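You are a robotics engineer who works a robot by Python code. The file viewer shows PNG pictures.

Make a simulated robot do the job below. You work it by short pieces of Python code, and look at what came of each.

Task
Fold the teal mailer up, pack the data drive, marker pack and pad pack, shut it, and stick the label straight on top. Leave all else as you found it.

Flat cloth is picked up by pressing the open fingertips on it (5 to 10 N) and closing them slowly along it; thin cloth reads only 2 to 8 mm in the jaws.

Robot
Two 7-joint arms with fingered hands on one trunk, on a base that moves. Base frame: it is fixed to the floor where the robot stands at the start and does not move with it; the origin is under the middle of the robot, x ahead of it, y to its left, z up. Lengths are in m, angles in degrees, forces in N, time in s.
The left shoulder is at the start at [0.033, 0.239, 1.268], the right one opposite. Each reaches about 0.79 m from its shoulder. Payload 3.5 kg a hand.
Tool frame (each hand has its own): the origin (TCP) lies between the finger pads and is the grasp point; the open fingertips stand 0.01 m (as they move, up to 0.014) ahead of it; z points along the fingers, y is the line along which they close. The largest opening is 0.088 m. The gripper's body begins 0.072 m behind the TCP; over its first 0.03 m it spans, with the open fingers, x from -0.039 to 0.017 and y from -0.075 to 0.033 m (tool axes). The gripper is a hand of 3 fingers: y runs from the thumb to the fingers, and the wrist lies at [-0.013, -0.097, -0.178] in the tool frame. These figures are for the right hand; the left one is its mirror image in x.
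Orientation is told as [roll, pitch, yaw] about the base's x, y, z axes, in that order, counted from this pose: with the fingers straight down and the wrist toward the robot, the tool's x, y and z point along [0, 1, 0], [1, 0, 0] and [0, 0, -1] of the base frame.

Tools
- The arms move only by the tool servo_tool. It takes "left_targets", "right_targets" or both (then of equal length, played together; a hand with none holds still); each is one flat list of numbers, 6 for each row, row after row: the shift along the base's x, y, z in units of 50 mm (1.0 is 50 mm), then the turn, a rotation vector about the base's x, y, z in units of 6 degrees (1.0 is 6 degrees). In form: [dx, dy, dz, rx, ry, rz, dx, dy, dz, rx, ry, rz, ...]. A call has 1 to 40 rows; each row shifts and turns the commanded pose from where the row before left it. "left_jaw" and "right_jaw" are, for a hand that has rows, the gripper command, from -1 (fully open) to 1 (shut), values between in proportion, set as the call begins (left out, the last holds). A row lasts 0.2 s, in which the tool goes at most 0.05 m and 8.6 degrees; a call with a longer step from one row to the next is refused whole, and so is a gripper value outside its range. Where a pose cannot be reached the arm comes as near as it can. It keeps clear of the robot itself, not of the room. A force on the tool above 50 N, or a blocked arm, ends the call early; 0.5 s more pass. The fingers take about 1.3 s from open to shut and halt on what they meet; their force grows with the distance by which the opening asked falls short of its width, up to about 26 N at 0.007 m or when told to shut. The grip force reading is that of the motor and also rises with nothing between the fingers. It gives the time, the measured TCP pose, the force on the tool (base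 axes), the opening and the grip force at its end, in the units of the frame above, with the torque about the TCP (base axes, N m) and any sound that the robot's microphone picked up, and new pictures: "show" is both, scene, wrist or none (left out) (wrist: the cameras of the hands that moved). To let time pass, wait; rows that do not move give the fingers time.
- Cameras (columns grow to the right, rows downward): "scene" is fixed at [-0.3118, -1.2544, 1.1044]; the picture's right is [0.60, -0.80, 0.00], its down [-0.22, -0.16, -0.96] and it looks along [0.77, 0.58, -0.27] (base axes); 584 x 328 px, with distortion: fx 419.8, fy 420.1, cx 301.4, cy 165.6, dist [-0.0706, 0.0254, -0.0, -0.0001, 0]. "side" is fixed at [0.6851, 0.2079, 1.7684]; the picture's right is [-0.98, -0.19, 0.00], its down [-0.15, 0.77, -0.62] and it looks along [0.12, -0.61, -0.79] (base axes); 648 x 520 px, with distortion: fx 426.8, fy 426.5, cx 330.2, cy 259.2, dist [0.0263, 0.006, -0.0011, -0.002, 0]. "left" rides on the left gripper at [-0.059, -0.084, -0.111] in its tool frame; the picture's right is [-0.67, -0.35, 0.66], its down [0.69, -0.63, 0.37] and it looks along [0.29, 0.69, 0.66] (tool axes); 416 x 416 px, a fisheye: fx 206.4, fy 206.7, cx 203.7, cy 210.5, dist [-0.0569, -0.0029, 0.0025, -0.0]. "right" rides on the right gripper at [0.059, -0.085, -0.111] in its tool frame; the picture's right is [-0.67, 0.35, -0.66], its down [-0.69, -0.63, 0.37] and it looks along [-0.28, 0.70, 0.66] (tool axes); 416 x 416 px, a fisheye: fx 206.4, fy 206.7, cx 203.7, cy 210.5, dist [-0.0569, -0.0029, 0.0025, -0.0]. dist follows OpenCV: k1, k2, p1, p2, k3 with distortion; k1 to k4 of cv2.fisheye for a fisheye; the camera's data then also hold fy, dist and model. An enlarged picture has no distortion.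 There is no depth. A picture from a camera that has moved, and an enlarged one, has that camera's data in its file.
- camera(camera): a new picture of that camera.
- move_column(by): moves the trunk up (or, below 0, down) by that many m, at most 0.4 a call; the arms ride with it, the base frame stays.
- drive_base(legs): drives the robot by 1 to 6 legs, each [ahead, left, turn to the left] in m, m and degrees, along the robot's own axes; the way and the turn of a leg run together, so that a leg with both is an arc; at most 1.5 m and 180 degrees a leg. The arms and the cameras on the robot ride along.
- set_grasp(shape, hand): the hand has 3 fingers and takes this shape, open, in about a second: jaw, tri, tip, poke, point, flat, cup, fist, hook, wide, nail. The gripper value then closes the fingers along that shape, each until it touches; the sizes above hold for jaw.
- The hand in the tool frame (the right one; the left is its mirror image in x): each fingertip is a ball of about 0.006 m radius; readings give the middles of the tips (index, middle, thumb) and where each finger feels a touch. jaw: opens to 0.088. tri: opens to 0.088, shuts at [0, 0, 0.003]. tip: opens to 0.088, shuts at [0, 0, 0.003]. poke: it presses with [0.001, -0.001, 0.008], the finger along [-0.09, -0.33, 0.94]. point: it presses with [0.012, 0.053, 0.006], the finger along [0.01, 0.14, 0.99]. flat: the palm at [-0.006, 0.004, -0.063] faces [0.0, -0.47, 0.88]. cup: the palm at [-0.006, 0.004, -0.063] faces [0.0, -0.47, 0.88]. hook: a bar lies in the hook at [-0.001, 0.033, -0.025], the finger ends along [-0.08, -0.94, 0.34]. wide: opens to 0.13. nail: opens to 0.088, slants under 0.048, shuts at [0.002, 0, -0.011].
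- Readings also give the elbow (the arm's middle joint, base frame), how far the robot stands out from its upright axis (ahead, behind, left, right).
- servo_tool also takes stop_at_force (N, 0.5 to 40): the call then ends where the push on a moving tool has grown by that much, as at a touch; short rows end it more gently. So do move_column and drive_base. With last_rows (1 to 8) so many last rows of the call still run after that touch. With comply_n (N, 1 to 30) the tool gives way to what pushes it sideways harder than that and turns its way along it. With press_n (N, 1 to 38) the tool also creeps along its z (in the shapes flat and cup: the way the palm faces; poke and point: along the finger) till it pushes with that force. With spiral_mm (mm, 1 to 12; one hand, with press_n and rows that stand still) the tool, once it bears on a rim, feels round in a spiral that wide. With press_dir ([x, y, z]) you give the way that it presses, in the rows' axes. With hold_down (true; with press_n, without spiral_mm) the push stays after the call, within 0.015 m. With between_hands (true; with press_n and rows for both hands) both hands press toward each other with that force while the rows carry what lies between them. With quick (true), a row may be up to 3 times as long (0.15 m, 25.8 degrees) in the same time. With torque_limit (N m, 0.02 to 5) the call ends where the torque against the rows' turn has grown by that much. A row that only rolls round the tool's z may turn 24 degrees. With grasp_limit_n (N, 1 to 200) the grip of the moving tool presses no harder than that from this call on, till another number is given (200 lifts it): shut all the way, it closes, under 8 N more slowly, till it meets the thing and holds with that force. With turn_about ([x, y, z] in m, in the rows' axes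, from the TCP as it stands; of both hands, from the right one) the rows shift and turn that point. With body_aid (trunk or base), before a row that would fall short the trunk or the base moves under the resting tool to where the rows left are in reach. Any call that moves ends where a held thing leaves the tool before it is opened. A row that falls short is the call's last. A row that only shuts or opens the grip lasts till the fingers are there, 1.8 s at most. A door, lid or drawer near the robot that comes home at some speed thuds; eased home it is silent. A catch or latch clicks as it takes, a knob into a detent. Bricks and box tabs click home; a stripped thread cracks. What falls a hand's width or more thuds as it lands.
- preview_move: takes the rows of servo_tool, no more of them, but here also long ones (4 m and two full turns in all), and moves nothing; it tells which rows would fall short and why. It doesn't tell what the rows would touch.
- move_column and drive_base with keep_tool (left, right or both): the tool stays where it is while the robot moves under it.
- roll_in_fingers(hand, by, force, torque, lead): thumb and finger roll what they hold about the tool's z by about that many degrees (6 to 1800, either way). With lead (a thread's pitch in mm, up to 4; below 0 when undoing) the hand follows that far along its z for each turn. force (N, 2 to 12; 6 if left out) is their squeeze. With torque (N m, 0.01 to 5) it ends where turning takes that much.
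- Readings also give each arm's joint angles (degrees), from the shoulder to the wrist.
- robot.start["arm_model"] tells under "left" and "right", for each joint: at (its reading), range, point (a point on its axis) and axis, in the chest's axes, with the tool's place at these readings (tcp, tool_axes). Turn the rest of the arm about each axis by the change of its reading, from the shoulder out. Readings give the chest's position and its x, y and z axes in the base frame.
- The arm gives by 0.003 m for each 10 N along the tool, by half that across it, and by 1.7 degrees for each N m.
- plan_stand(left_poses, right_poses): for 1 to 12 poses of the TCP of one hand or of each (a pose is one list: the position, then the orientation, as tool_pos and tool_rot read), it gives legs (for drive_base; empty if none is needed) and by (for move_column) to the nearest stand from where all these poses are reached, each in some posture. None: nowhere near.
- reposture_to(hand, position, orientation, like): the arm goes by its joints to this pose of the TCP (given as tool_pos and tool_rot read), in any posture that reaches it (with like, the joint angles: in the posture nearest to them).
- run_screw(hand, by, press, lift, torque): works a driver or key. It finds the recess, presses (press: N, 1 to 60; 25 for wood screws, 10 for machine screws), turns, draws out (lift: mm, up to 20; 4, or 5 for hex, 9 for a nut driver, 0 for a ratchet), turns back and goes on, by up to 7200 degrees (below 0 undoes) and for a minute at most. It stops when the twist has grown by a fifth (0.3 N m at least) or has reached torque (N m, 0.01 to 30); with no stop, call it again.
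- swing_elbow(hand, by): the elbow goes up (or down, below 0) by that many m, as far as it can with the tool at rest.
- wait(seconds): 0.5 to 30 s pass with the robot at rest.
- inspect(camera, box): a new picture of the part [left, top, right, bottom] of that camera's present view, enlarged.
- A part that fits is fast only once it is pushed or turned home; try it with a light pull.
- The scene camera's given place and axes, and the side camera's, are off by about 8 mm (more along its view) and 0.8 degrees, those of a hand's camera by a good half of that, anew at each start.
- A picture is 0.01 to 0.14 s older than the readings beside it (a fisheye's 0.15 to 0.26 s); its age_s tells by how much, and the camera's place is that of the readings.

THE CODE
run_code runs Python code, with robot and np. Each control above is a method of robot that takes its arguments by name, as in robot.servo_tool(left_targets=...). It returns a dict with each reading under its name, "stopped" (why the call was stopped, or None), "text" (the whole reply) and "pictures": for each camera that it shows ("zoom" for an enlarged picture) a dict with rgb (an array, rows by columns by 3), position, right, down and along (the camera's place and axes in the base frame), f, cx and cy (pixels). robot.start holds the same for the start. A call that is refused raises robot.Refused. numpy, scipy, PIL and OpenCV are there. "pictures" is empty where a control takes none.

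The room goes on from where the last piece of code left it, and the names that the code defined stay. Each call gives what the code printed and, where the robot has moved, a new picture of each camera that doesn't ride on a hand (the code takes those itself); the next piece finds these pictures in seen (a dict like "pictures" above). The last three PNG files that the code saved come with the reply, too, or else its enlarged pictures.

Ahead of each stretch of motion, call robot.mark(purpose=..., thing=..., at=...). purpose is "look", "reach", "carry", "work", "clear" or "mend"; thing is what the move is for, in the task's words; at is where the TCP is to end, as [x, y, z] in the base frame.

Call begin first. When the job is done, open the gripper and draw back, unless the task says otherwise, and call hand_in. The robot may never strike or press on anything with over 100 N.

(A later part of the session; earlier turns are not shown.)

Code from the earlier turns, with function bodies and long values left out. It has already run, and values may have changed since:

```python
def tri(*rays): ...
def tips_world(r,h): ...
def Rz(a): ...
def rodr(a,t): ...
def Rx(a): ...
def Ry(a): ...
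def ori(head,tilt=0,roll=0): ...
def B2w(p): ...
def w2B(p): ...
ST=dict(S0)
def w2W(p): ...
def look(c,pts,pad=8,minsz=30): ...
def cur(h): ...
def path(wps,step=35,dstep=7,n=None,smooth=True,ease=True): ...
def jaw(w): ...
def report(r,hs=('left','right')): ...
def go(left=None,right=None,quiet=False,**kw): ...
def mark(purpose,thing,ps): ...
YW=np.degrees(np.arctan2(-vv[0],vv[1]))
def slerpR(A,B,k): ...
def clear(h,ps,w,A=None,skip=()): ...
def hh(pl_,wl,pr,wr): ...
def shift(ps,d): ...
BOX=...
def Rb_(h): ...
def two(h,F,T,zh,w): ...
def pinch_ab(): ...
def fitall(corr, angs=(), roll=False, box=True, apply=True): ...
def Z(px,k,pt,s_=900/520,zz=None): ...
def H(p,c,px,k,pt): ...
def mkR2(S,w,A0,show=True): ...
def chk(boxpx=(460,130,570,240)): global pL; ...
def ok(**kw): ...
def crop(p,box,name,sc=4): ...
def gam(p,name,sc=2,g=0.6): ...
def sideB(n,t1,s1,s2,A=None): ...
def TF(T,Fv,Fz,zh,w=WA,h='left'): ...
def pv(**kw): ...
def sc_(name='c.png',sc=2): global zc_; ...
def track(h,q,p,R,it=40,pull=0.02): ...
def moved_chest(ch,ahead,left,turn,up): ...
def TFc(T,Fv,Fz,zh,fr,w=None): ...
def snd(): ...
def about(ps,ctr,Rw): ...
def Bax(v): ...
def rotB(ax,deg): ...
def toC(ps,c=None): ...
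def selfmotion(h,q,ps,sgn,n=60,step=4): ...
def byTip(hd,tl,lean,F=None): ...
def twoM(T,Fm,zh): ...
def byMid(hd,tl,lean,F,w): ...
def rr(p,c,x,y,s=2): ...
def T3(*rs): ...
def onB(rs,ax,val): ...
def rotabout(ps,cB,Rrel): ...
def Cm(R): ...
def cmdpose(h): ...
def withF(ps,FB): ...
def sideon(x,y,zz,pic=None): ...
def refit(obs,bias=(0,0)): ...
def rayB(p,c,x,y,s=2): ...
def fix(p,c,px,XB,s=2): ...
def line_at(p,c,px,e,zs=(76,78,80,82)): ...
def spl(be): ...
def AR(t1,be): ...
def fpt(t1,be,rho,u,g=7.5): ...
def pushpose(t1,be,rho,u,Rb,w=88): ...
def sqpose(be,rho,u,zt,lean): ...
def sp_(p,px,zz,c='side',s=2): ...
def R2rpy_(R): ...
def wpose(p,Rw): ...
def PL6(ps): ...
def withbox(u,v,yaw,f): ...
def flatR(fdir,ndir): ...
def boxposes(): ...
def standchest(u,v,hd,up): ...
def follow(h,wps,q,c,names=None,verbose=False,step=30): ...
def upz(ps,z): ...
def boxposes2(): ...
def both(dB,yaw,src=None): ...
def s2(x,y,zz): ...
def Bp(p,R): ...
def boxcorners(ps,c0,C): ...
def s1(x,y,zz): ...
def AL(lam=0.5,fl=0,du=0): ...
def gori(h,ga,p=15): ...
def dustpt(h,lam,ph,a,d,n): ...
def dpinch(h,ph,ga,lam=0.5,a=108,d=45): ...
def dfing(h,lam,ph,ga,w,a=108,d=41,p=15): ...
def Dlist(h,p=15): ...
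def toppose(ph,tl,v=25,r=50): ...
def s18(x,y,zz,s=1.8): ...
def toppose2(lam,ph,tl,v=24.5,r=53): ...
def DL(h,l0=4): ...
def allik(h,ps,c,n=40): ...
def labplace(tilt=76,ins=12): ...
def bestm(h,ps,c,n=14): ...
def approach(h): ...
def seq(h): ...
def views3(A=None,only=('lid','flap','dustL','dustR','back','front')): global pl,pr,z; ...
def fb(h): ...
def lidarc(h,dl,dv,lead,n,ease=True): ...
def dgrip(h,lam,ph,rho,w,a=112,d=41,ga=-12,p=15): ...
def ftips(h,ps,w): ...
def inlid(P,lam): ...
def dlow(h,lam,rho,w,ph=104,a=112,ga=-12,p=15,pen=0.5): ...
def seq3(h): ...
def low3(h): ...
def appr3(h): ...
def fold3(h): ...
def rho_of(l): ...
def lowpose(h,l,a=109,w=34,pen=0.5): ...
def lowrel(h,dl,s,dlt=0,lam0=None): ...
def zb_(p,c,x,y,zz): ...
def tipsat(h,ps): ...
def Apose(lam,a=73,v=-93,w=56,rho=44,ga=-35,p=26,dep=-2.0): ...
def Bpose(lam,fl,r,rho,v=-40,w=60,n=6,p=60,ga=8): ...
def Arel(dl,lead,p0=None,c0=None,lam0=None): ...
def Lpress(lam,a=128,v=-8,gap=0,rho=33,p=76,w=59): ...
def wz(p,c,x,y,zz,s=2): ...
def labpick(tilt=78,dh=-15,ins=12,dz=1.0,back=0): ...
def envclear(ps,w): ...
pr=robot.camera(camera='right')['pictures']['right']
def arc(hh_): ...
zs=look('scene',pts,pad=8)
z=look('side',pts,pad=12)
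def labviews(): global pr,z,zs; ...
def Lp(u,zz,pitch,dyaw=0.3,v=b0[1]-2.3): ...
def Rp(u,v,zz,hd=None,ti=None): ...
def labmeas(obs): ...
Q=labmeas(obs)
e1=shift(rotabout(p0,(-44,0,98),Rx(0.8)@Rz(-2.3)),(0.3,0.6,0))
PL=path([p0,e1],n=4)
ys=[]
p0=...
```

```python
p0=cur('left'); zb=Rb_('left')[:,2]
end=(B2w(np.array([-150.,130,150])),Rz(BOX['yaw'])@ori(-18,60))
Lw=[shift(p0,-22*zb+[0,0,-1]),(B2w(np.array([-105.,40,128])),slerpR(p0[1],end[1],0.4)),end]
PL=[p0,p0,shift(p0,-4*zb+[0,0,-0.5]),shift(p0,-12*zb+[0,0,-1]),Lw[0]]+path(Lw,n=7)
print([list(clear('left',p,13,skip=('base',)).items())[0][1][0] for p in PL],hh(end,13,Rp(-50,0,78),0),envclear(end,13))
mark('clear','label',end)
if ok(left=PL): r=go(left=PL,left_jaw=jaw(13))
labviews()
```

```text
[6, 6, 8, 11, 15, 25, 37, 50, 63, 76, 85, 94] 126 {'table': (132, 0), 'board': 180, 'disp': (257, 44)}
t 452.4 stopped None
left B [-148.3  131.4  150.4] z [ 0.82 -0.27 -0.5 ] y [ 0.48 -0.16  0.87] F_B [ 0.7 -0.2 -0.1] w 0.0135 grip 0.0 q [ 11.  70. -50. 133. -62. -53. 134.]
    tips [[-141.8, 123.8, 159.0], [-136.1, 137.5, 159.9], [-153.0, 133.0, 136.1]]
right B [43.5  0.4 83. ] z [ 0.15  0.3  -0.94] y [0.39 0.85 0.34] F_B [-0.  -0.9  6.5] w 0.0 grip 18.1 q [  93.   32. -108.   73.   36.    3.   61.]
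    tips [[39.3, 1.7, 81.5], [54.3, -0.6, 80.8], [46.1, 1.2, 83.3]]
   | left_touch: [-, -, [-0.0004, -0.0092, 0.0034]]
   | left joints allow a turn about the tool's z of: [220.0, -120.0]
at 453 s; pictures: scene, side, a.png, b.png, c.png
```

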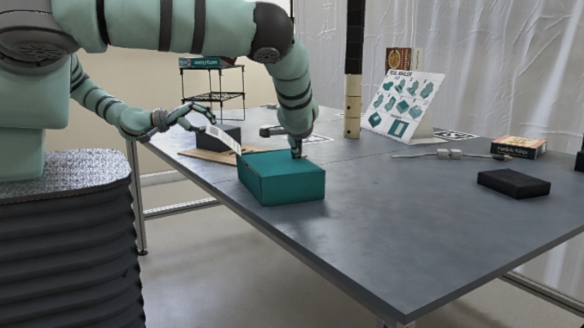

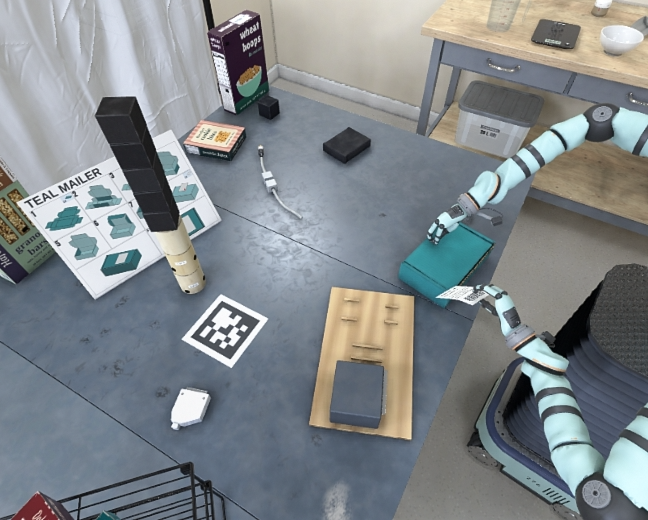

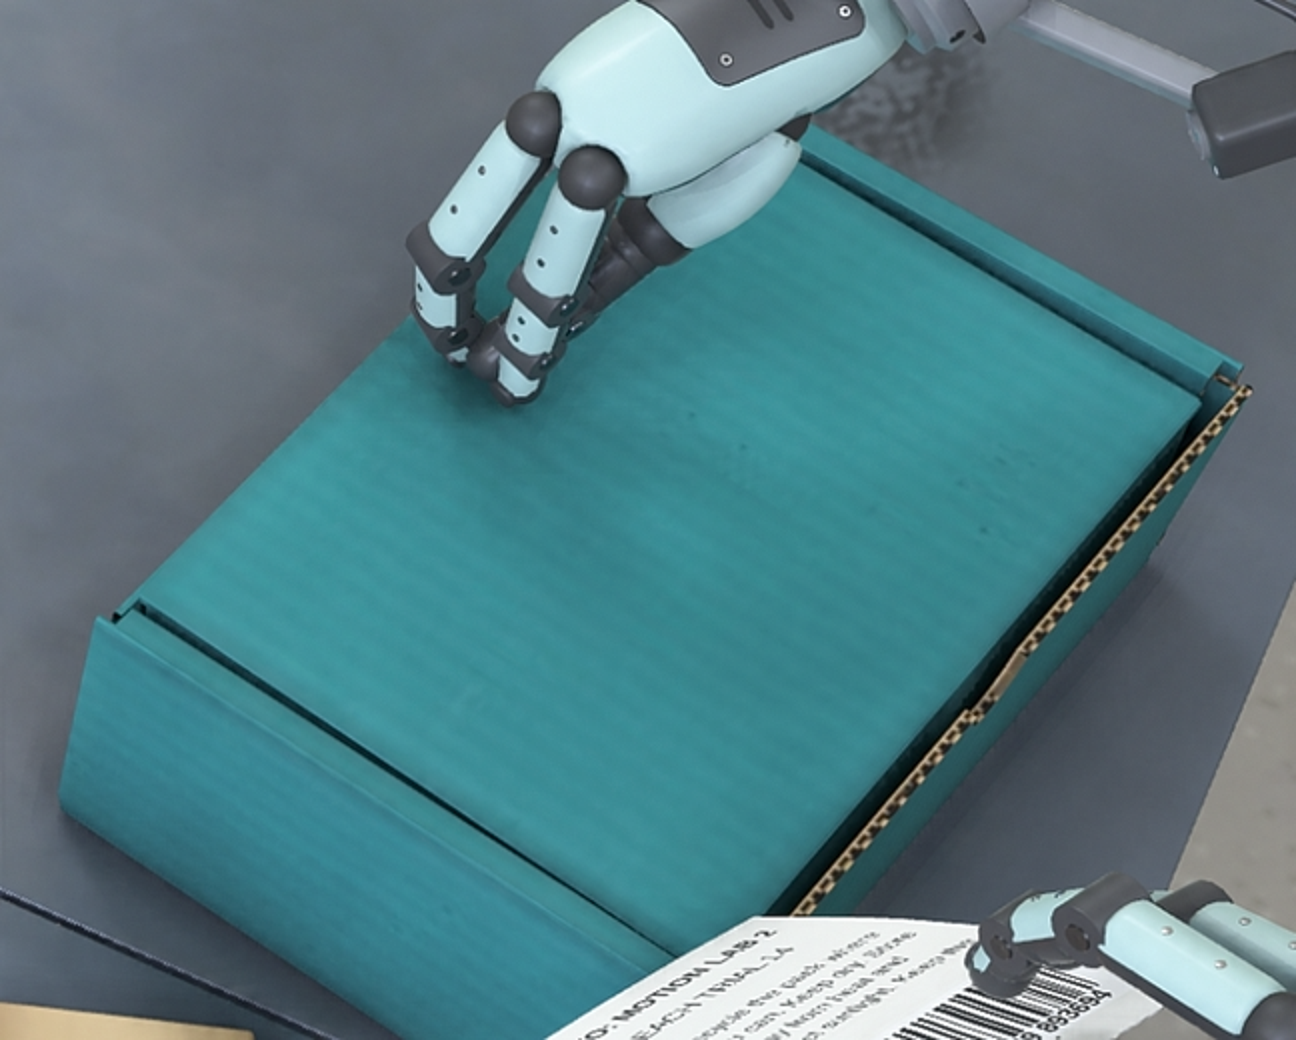

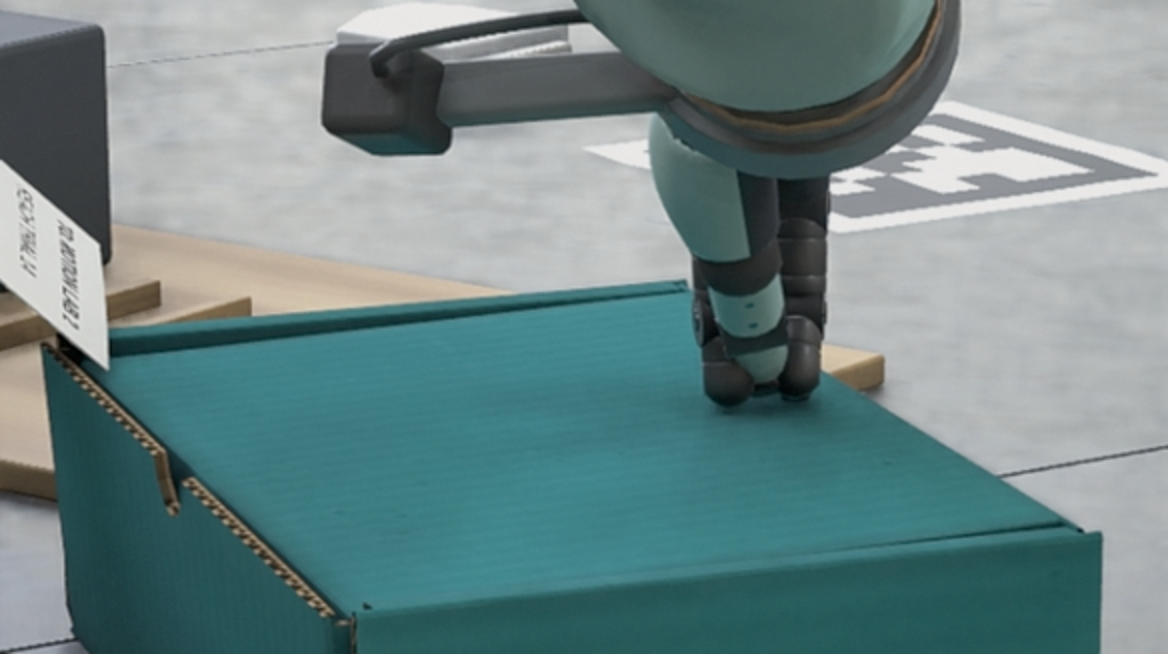

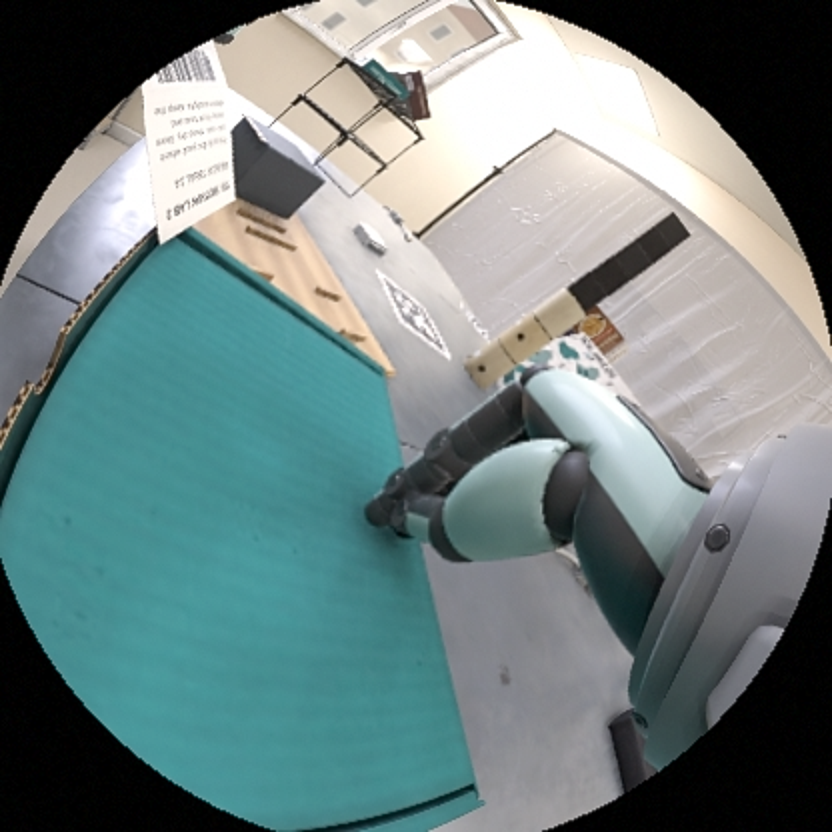

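```python
tp=tips_world(ST,'left'); pts=np.vstack([tp,B2w(np.array([-60,90,70.])),B2w(np.array([-60,170,70.])),B2w(np.array([-175,170,165.])),B2w(np.array([-175,90,165.]))])
z=look('side',pts,pad=6); gam(z,'a.png',2,0.9)
zs=look('scene',pts,pad=5); gam(zs,'b.png',2,0.8)
zc=robot.inspect(camera='left',box=[150,170,330,350])['pictures']['zoom']; gam(zc,'c.png',2,0.6)
print(ST['left_fingertips'],ST['left_touch'],ST['left_force'],ST['left_ft_torque'])
```

```text
[[-0.0051, 0.0118, 0.0031], [0.0097, 0.0131, 0.0036], [0.0001, -0.0148, 0.0029]] [None, None, [-0.0004, -0.0092, 0.0034]] [0.5, -0.5, -0.1] [-0.01, 0.0, -0.03]
at 453 s; pictures: a.png, b.png, c.png
```

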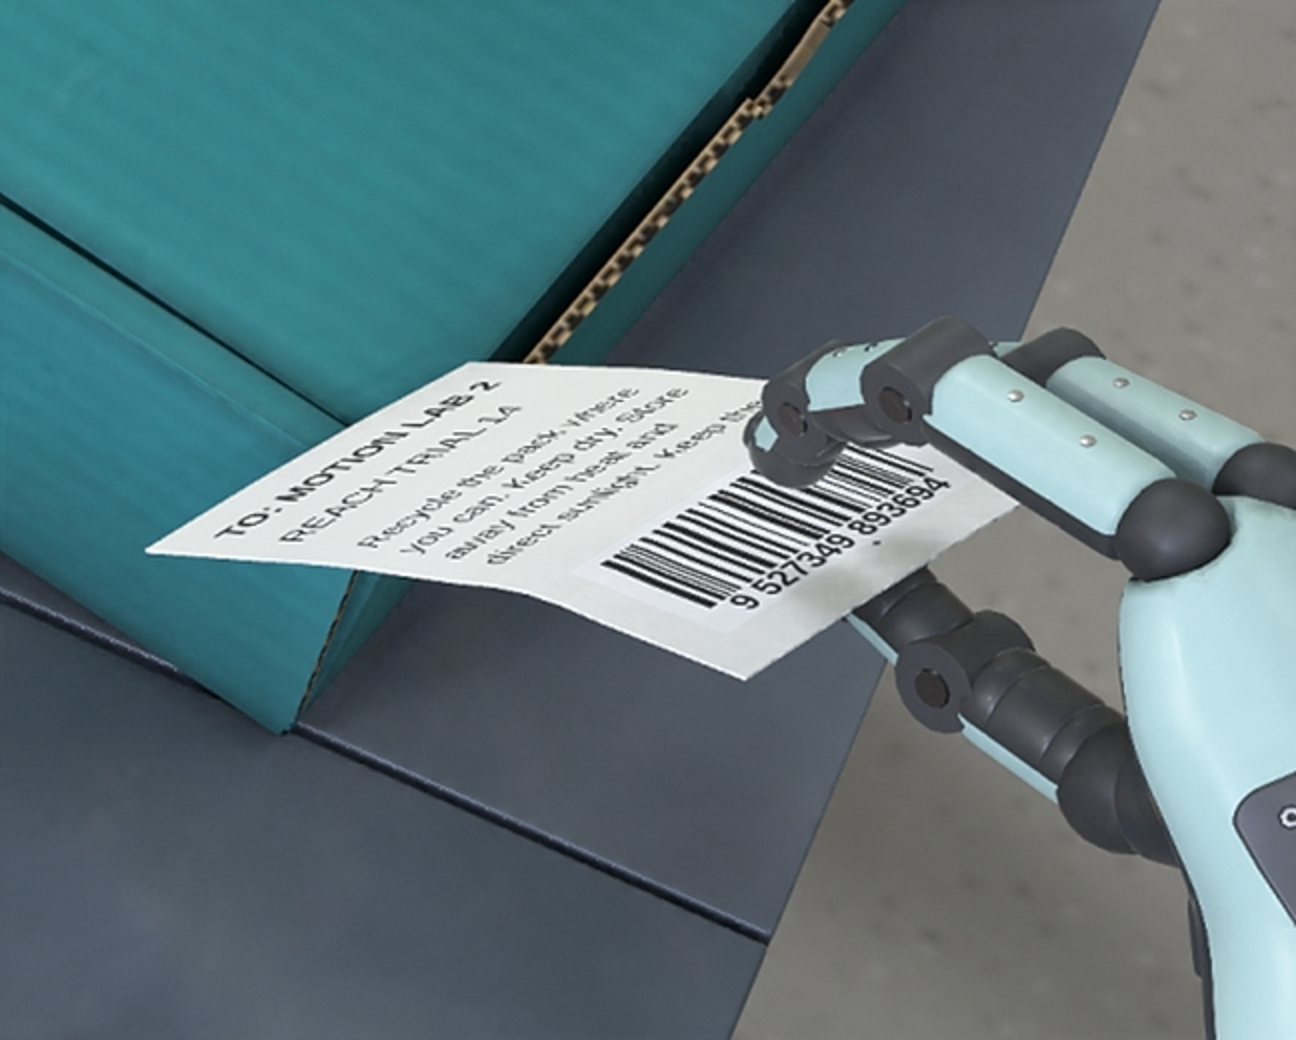

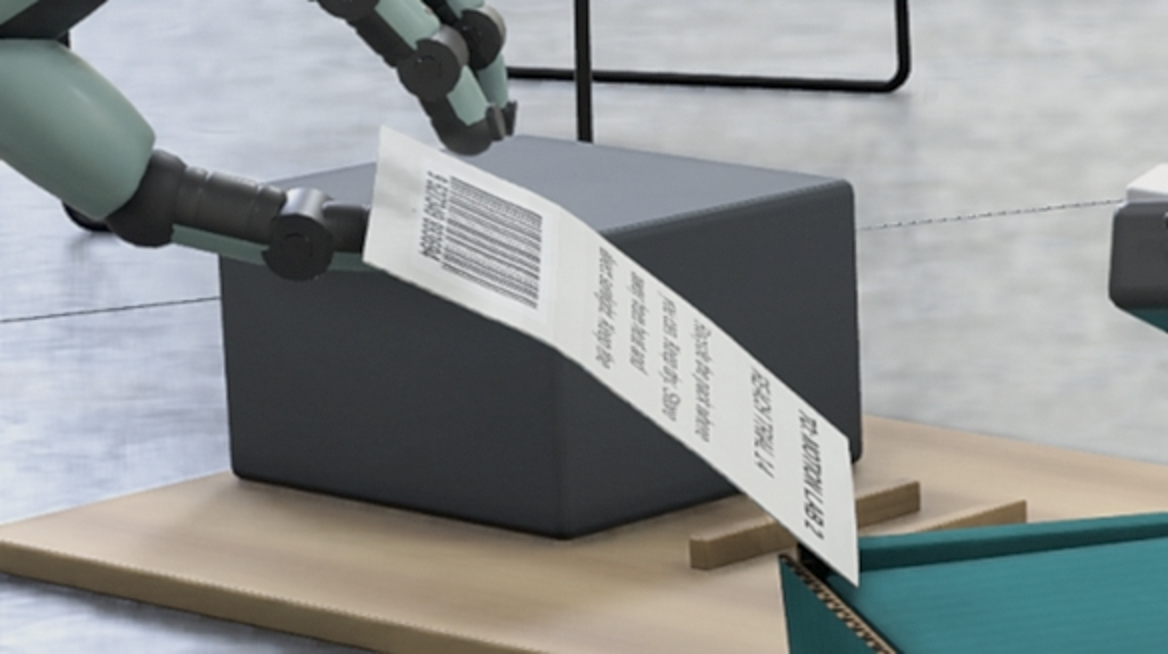

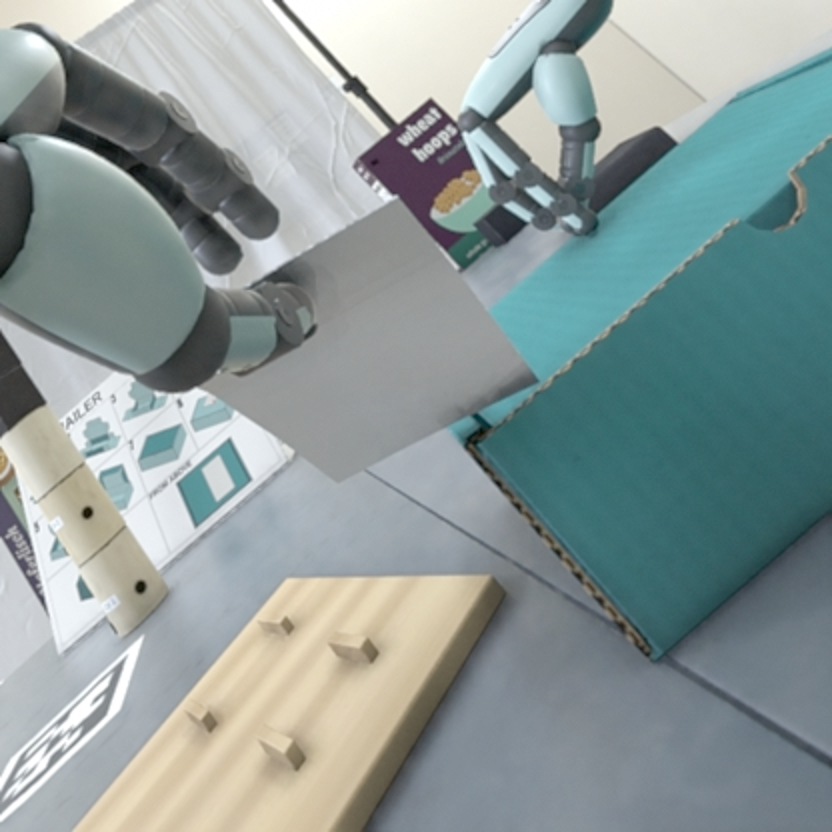

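```python
zl2,zs2,zc2=z,zs,zc
pts=np.array([B2w(np.array(p,float)) for p in [(-95,-125,70),(-95,125,70),(85,-125,70),(85,125,70),(-85,125,0),(0,0,120)]])
z=look('side',pts,pad=3); gam(z,'a.png',2,0.9)
QW={}
for k,o in {'FR':[(zl2,'side',470,362),(zs2,'scene',858,586),(zc2,'left',539,380)],'FL':[(zl2,'side',146,552),(zs2,'scene',849,437),(zc2,'left',338,481)],'NL':[(zl2,'side',746,680),(zs2,'scene',381,126)],'NR':[(zs2,'scene',362,262),(zc2,'left',398,198)]}.items():
    X,e_=tri(*[rr(*a) for a in o]); QW[k]=X; Q[k]=w2B(X); print(k,Q[k].round(1),round(e_*1000,1),'tool',((X-cur('left')[0])@cur('left')[1]*1000).round(1))
for a,b in(('NR','NL'),('FR','FL'),('NR','FR'),('NL','FL')):
    d=Q[b]-Q[a]; print(a,b,np.linalg.norm(d).round(1),'yaw',np.degrees(np.arctan2(d[1],d[0])).round(2),'slope',np.degrees(np.arcsin(d[2]/np.linalg.norm(d))).round(1))
```

```text
FR [-76.6  88.1  73.2] 1.0 tool [-18.7 -25.8 109.3]
FL [-59.1 161.7  85.8] 1.0 tool [ 56.7 -18.2  97.6]
NL [-149.2  170.6  153.5] 0.0 tool [ 37.   -3.9 -12.9]
NR [-166.9   97.2  141.7] 1.1 tool [-38.2 -11.   -1.7]
NR NL 76.3 yaw 76.47 slope 8.9
FR FL 76.7 yaw 76.59 slope 9.4
NR FR 113.7 yaw -5.78 slope -37.1
NL FL 113.1 yaw -5.62 slope -36.8
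at 453 s; pictures: a.png
```

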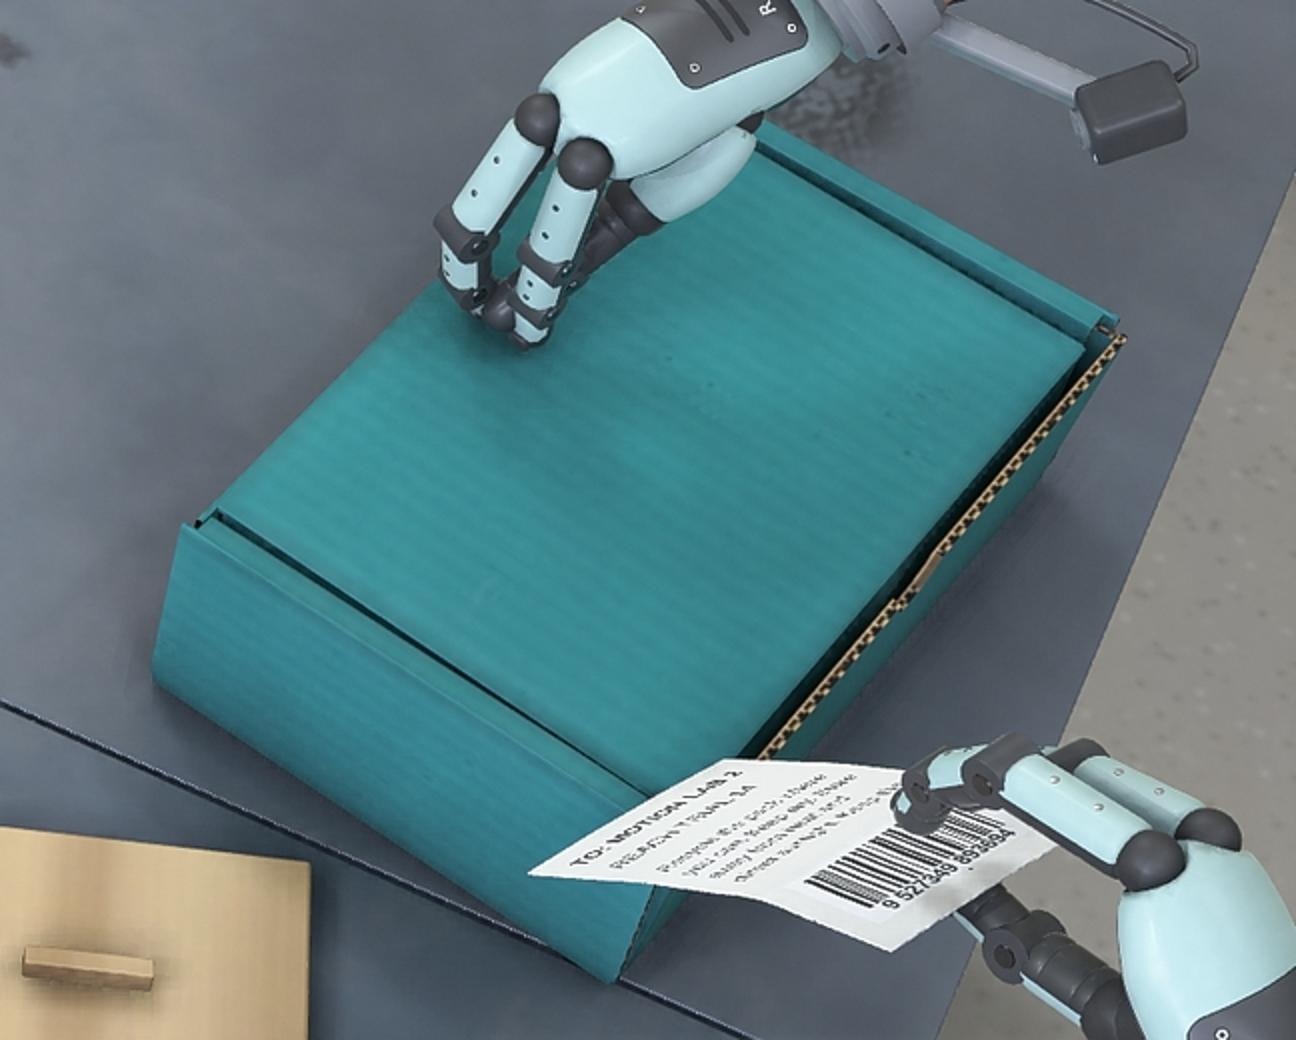

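```python
refit([(s18(219,510,74,2),(74.8,109.5)),(s18(1084,346,70.5,2),(-74.4,-108.6)),(s18(183,523,75,2),(79.4,119.8)),(s18(1119,317,75,2),(-77.7,-119.0)),(s18(152,675,2,2),(78.4,120.1))])
print(w2W(BOX['o']),BOX['yaw']-YW)
P_,R_=cur('left')
K=tri(rr(zl2,'side',542,599),rr(zs2,'scene',556,201)); QW['KL']=K[0]
T={k:(QW[k]-P_)@R_*1000 for k in QW}; print({k:v.round(1).tolist() for k,v in T.items()},K[1])
cr=T['NL']-T['NR']+T['FL']-T['FR']; cr/=np.linalg.norm(cr); ta=T['KL']-T['NL']; print(np.linalg.norm(ta)); ta-=cr*(ta@cr); ta/=np.linalg.norm(ta)
LT=np.c_[ta,cr,np.cross(ta,cr)]; print('tab axes in tool',LT.T.round(3))
print('tab slope now',np.degrees(np.arcsin((R_@ta)[2])))
report(ST)
```

```text
shift [-3.9 -0.3] turn -0.75 res [[-0.2, -0.2], [-0.0, 1.1], [-0.4, 0.6], [0.2, -0.8], [0.4, -0.7]]
[  2.7857 331.1064   0.0198] -11.99566507639867
{'FR': [-18.7, -25.8, 109.3], 'FL': [56.7, -18.2, 97.6], 'NL': [37.0, -3.9, -12.9], 'NR': [-38.2, -11.0, -1.7], 'KL': [42.3, -2.1, 23.2]} 0.0008893078078256058
36.50056979904357
tab axes in tool [[ 0.146  0.05   0.988]
 [ 0.984  0.096 -0.15 ]
 [-0.102  0.994 -0.035]]
tab slope now -26.86816575596425
t 452.4 stopped None
left B [-146.2  129.8  150.4] z [ 0.83 -0.26 -0.5 ] y [ 0.48 -0.15  0.87] F_B [ 0.7 -0.2 -0.1] w 0.0135 grip 0.0 q [ 11.  70. -50. 133. -62. -53. 134.]
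    tips [[-139.5, 122.3, 159.0], [-134.1, 136.1, 159.9], [-150.9, 131.4, 136.1]]
right B [47.3  1.4 83. ] z [ 0.15  0.31 -0.94] y [0.38 0.86 0.34] F_B [-0.  -0.9  6.5] w 0.0 grip 18.1 q [  93.   32. -108.   73.   36.    3.   61.]
    tips [[43.1, 2.6, 81.5], [58.1, 0.5, 80.8], [49.9, 2.2, 83.3]]
   | left_touch: [-, -, [-0.0004, -0.0092, 0.0034]]
   | left joints allow a turn about the tool's z of: [220.0, -120.0]
at 453 s; pictures: none, as the robot has not moved
```

```python
mark('mend','label',cur('left'))
r=go(left=[cur('left')],left_jaw=1,grasp_limit_n=10)
p0=cur('left'); Rt=Rz(BOX['yaw'])@Ry(13)@LT.T
hov=(B2w(np.array([-39.,0,137])),Rt)
Lw=[p0,(shift(p0,(0,-3,22))[0],slerpR(p0[1],Rt,0.3)),Bp((-90,60,160),slerpR(p0[1],Rt,0.8)),hov]
PL=path(Lw,n=13)
r0=cur('right'); PR=path([r0,shift(r0,(0,-6,16)),Rp(36,-62,108)],n=6); PR+=[PR[-1]]*(len(PL)-len(PR))
def labpts(ps): return {k:w2B(ps[0]+ps[1]@((T[k]+[0,7,0])/1000)).round() for k in('FR','FL')}
print([labpts(p)['FR'].tolist() for p in PL],[hh(a,0,b,0) for a,b in zip(PL,PR)])
if ok(left=PL,right=PR):
    mark('mend','label',hov); r=go(left=PL,right=PR)
    labviews()
```

```text
t 454.5 stopped None
left B [-145.9  129.5  150. ] z [ 0.82 -0.26 -0.5 ] y [ 0.48 -0.15  0.87] F_B [-0.2 -0.6 -1. ] w 0.0 grip 10.1 q [ 11.  70. -50. 133. -62. -53. 134.]
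    tips [[-143.1, 123.3, 152.5], [-139.3, 135.9, 151.4], [-146.7, 129.7, 144.0]]
right B [48.5  0.2 82.1] z [ 0.15  0.31 -0.94] y [0.38 0.86 0.34] F_B [-1.  -0.9  5.6] w 0.0 grip 18.2 q [  93.   32. -108.   73.   36.    3.   61.]
    tips [[42.5, -0.3, 80.0], [56.5, -0.5, 80.2], [51.4, 4.1, 84.8]]
   | left_mean force: [0.14, 0.24, 0.03]
   | left_touch: [[-0.0048, -0.0007, 0.0031], [0.0093, -0.0005, 0.0031], [0.0002, -0.0014, 0.0033]]
   | right_mean force: [-0.19, -0.22, 5.72]
   | left joints allow a turn about the tool's z of: [220.0, -120.0]
[[-68.0, 85.0, 94.0], [-64.0, 84.0, 107.0], [-60.0, 82.0, 110.0], [-51.0, 74.0, 111.0], [-37.0, 60.0, 112.0], [-20.0, 44.0, 111.0], [-4.0, 28.0, 111.0], [9.0, 15.0, 110.0], [21.0, 3.0, 107.0], [31.0, -8.0, 104.0], [41.0, -18.0, 100.0], [50.0, -28.0, 97.0], [58.0, -37.0, 93.0]] [202, 204, 204, 199, 187, 172, 150, 132, 116, 101, 88, 76, 66]
t 457.8 stopped None
left B [-39.6  -0.8 137.4] z [ 0.95 -0.15 -0.26] y [0.28 0.1  0.96] F_B [-0.1  0.  -0.3] w 0.0 grip 10.0 q [ 26.  27. -56. 103. -70. -66. 132.]
    tips [[-35.9, -4.9, 140.4], [-35.3, 7.7, 137.9], [-39.2, -1.5, 132.2]]
right B [ 38.5 -55.7 110.1] z [ 0.14  0.31 -0.94] y [0.4  0.85 0.34] F_B [-0.2 -1.  -1.3] w 0.0 grip 18.4 q [  95.   44. -108.   86.   36.    2.   60.]
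    tips [[33.7, -53.7, 108.2], [49.1, -57.7, 107.7], [40.5, -53.3, 110.9]]
   | left_touch: [[-0.0049, 0.001, 0.0036], [0.0091, -0.0003, 0.0024], [-0.0004, -0.0017, 0.0012]]
   | left joints allow a turn about the tool's z of: [190.0, -70.0]
   | right joints allow a turn about the tool's z of: [120.0, -90.0]
at 460 s; pictures: scene, side, a.png, b.png, c.png
```

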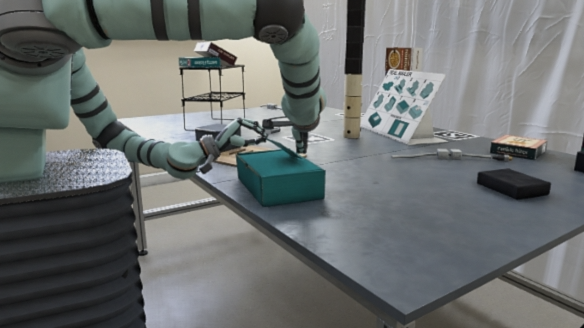

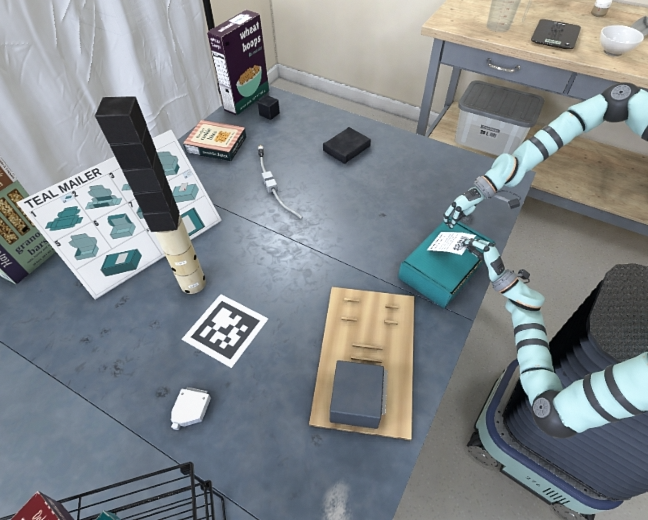

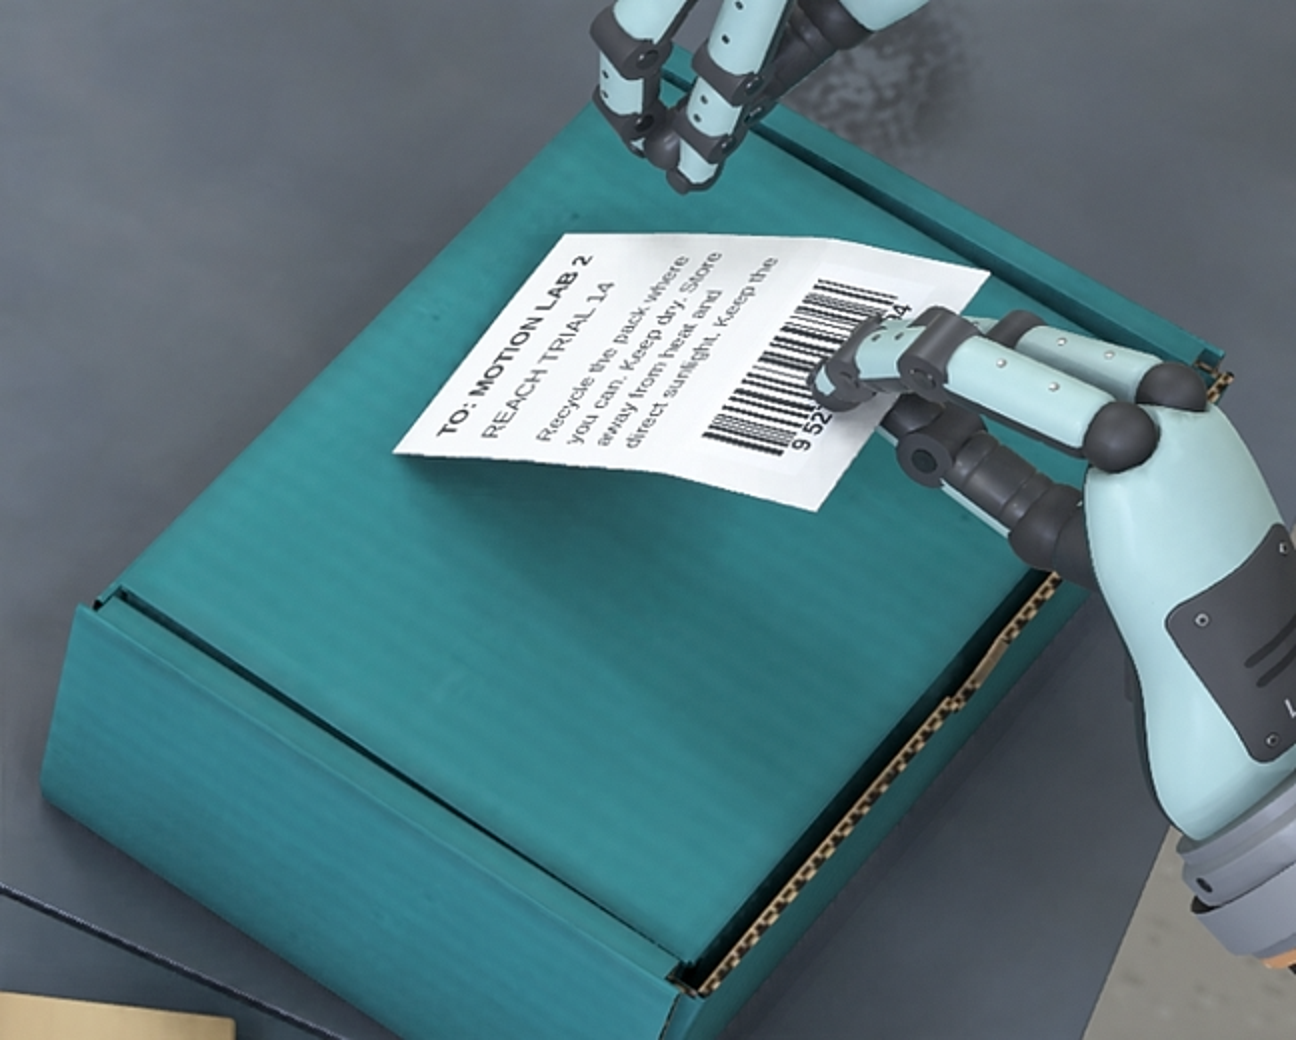

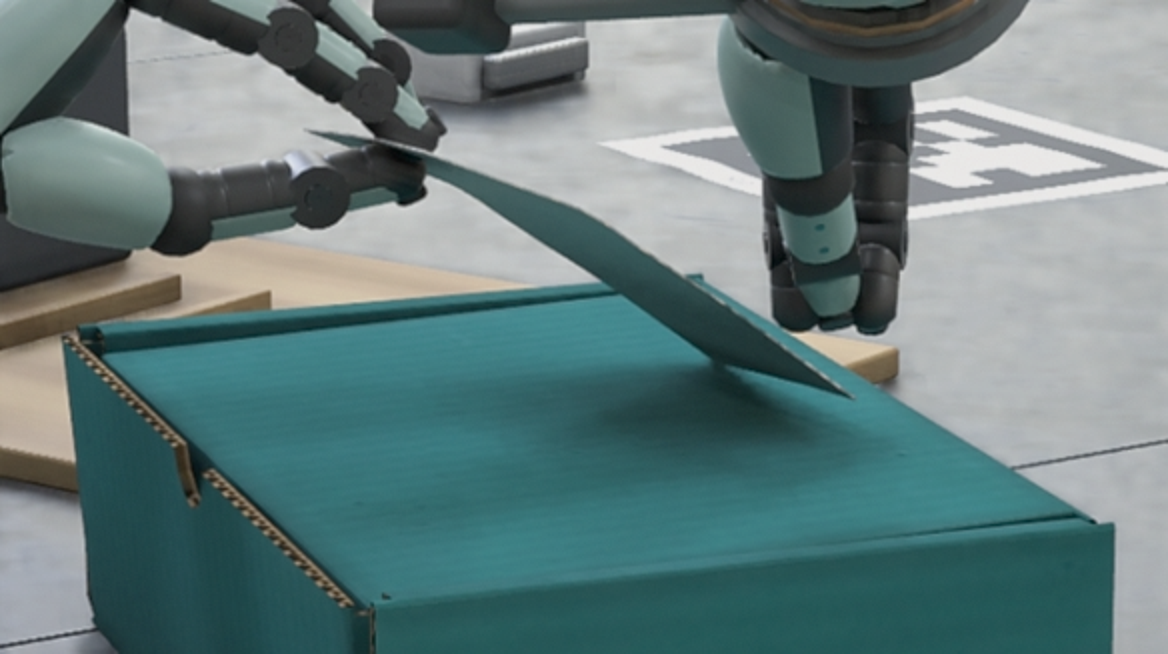

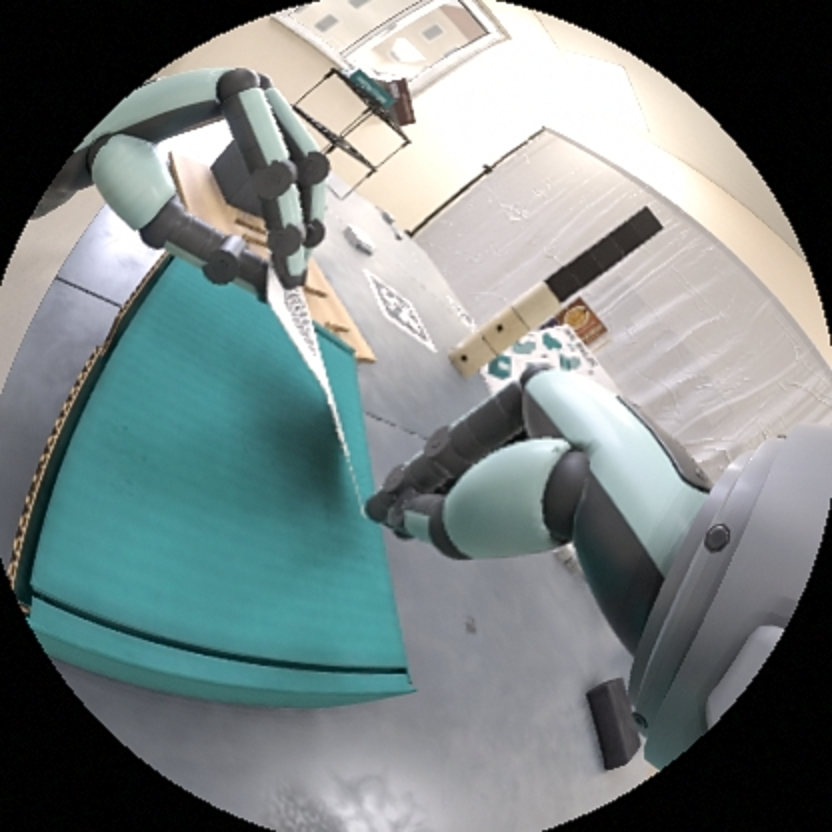

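```python
def meas(obs):
    for k,o in obs.items():
        X,e_=tri(*[rr(*a) for a in o]); QW[k]=X; Q[k]=w2B(X); print(k,Q[k].round(1),round(e_*1000,1))
    for a,b in(('NR','NL'),('FR','FL'),('NR','FR'),('NL','FL')):
        if a in obs and b in obs:
            d=Q[b]-Q[a]; print(a,b,np.linalg.norm(d).round(1),'yaw',np.degrees(np.arctan2(d[1],d[0])).round(2),'slope',np.degrees(np.arcsin(d[2]/np.linalg.norm(d))).round(1))
meas({'FR':[(z,'side',563,234),(zs,'scene',856,400)],'FL':[(z,'side',392,452),(zs,'scene',717,363)],'NL':[(z,'side',816,512),(zs,'scene',305,130)],'NR':[(z,'side',991,272),(pr,'right',268,296)]})
print(s18(121,590,74,2),s18(78,606,75,2),s18(1225,353,75,2),s18(693,962,70.5,2))
```

```text
FR [ 55.1 -39.9  83.2] 0.5
FL [51.1 35.4 73.9] 0.2
NL [-45.2  37.3 134.4] 0.2
NR [-41.4 -37.5 145.7] 0.1
NR NL 75.7 yaw 92.88 slope -8.5
FR FL 76.0 yaw 92.99 slope -7.0
NR FR 115.0 yaw -1.44 slope -32.9
NL FL 113.8 yaw -1.11 slope -32.2
[ 74.5 110.3  74. ] [ 78.7 121.2  75. ] [ -78.  -119.5   75. ] [-75.6 108.4  70.5]
at 460 s; pictures: none, as the robot has not moved
```

```python
def align(ps,c,Nnow,Nto,pitch,k=1.0):
    c=np.array(c,float)/np.linalg.norm(c); ax=np.cross(c,[0,1,0]); s_=np.linalg.norm(ax)
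    Rr=Ry(pitch)@(rodr(ax/s_,k*np.arcsin(s_)) if s_>1e-6 else np.eye(3))
    return shift(rotabout(ps,tuple(Nnow),Rr),np.array(Nto)-Nnow)
c=Q['NL']-Q['NR']+Q['FL']-Q['FR']; N=(Q['NL']+Q['NR'])/2; p0=cur('left')
PL=[align(p0,c,N,to,pt,k) for to,pt,k in(((-42.5,0,139.5),0,0.25),((-41,0,138),0,0.6),((-40,0,135.5),0,0.9),((-41,0,131.5),0.3,1),((-43.5,0,126),1,1),((-46.5,0,119.5),2,1),((-49,0,113),3.3,1),((-50.7,0,108),4.4,1),((-51.5,0,105.5),5,1))]
print(w2B(PL[-1][0]).round(1),clear('left',PL[-1],0,skip=('base',)),clear('left',PL[-1],12,skip=('base',)))
mark('carry','label',PL[-1])
if ok(left=PL): r=go(left=PL)
labviews()
```

```text
[-48.1  -0.5 102.5] {'front': (12, 8), 'lid': (14, 5), 'flap': (15, 5)} {'front': (9, 6), 'lid': (11, 4), 'flap': (12, 5)}
t 462.8 stopped None
left B [-48.6  -1.3 103.1] z [ 0.92 -0.17 -0.36] y [ 0.35 -0.05  0.93] F_B [ 0.8 -0.2  0.3] w 0.0 grip 10.1 q [ 27.  31. -59. 103. -67. -62. 127.]
    tips [[-45.0, -6.0, 105.2], [-43.7, 6.8, 104.4], [-48.7, -1.4, 97.9]]
right B [ 38.5 -55.6 110. ] z [ 0.14  0.31 -0.94] y [0.4  0.85 0.34] F_B [-0.3  0.4  0.5] w 0.0 grip 18.2 q [  95.   44. -108.   86.   36.    2.   60.]
    tips [[35.3, -52.8, 106.8], [49.1, -57.6, 107.6], [41.0, -54.6, 109.2]]
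   | left_touch: [[-0.0053, 0.0006, 0.0034], [0.0089, -0.0005, 0.0026], [0.0003, -0.0014, 0.0025]]
   | left joints allow a turn about the tool's z of: [180.0, -80.0]
at 465 s; pictures: scene, side, a.png, b.png, c.png
```

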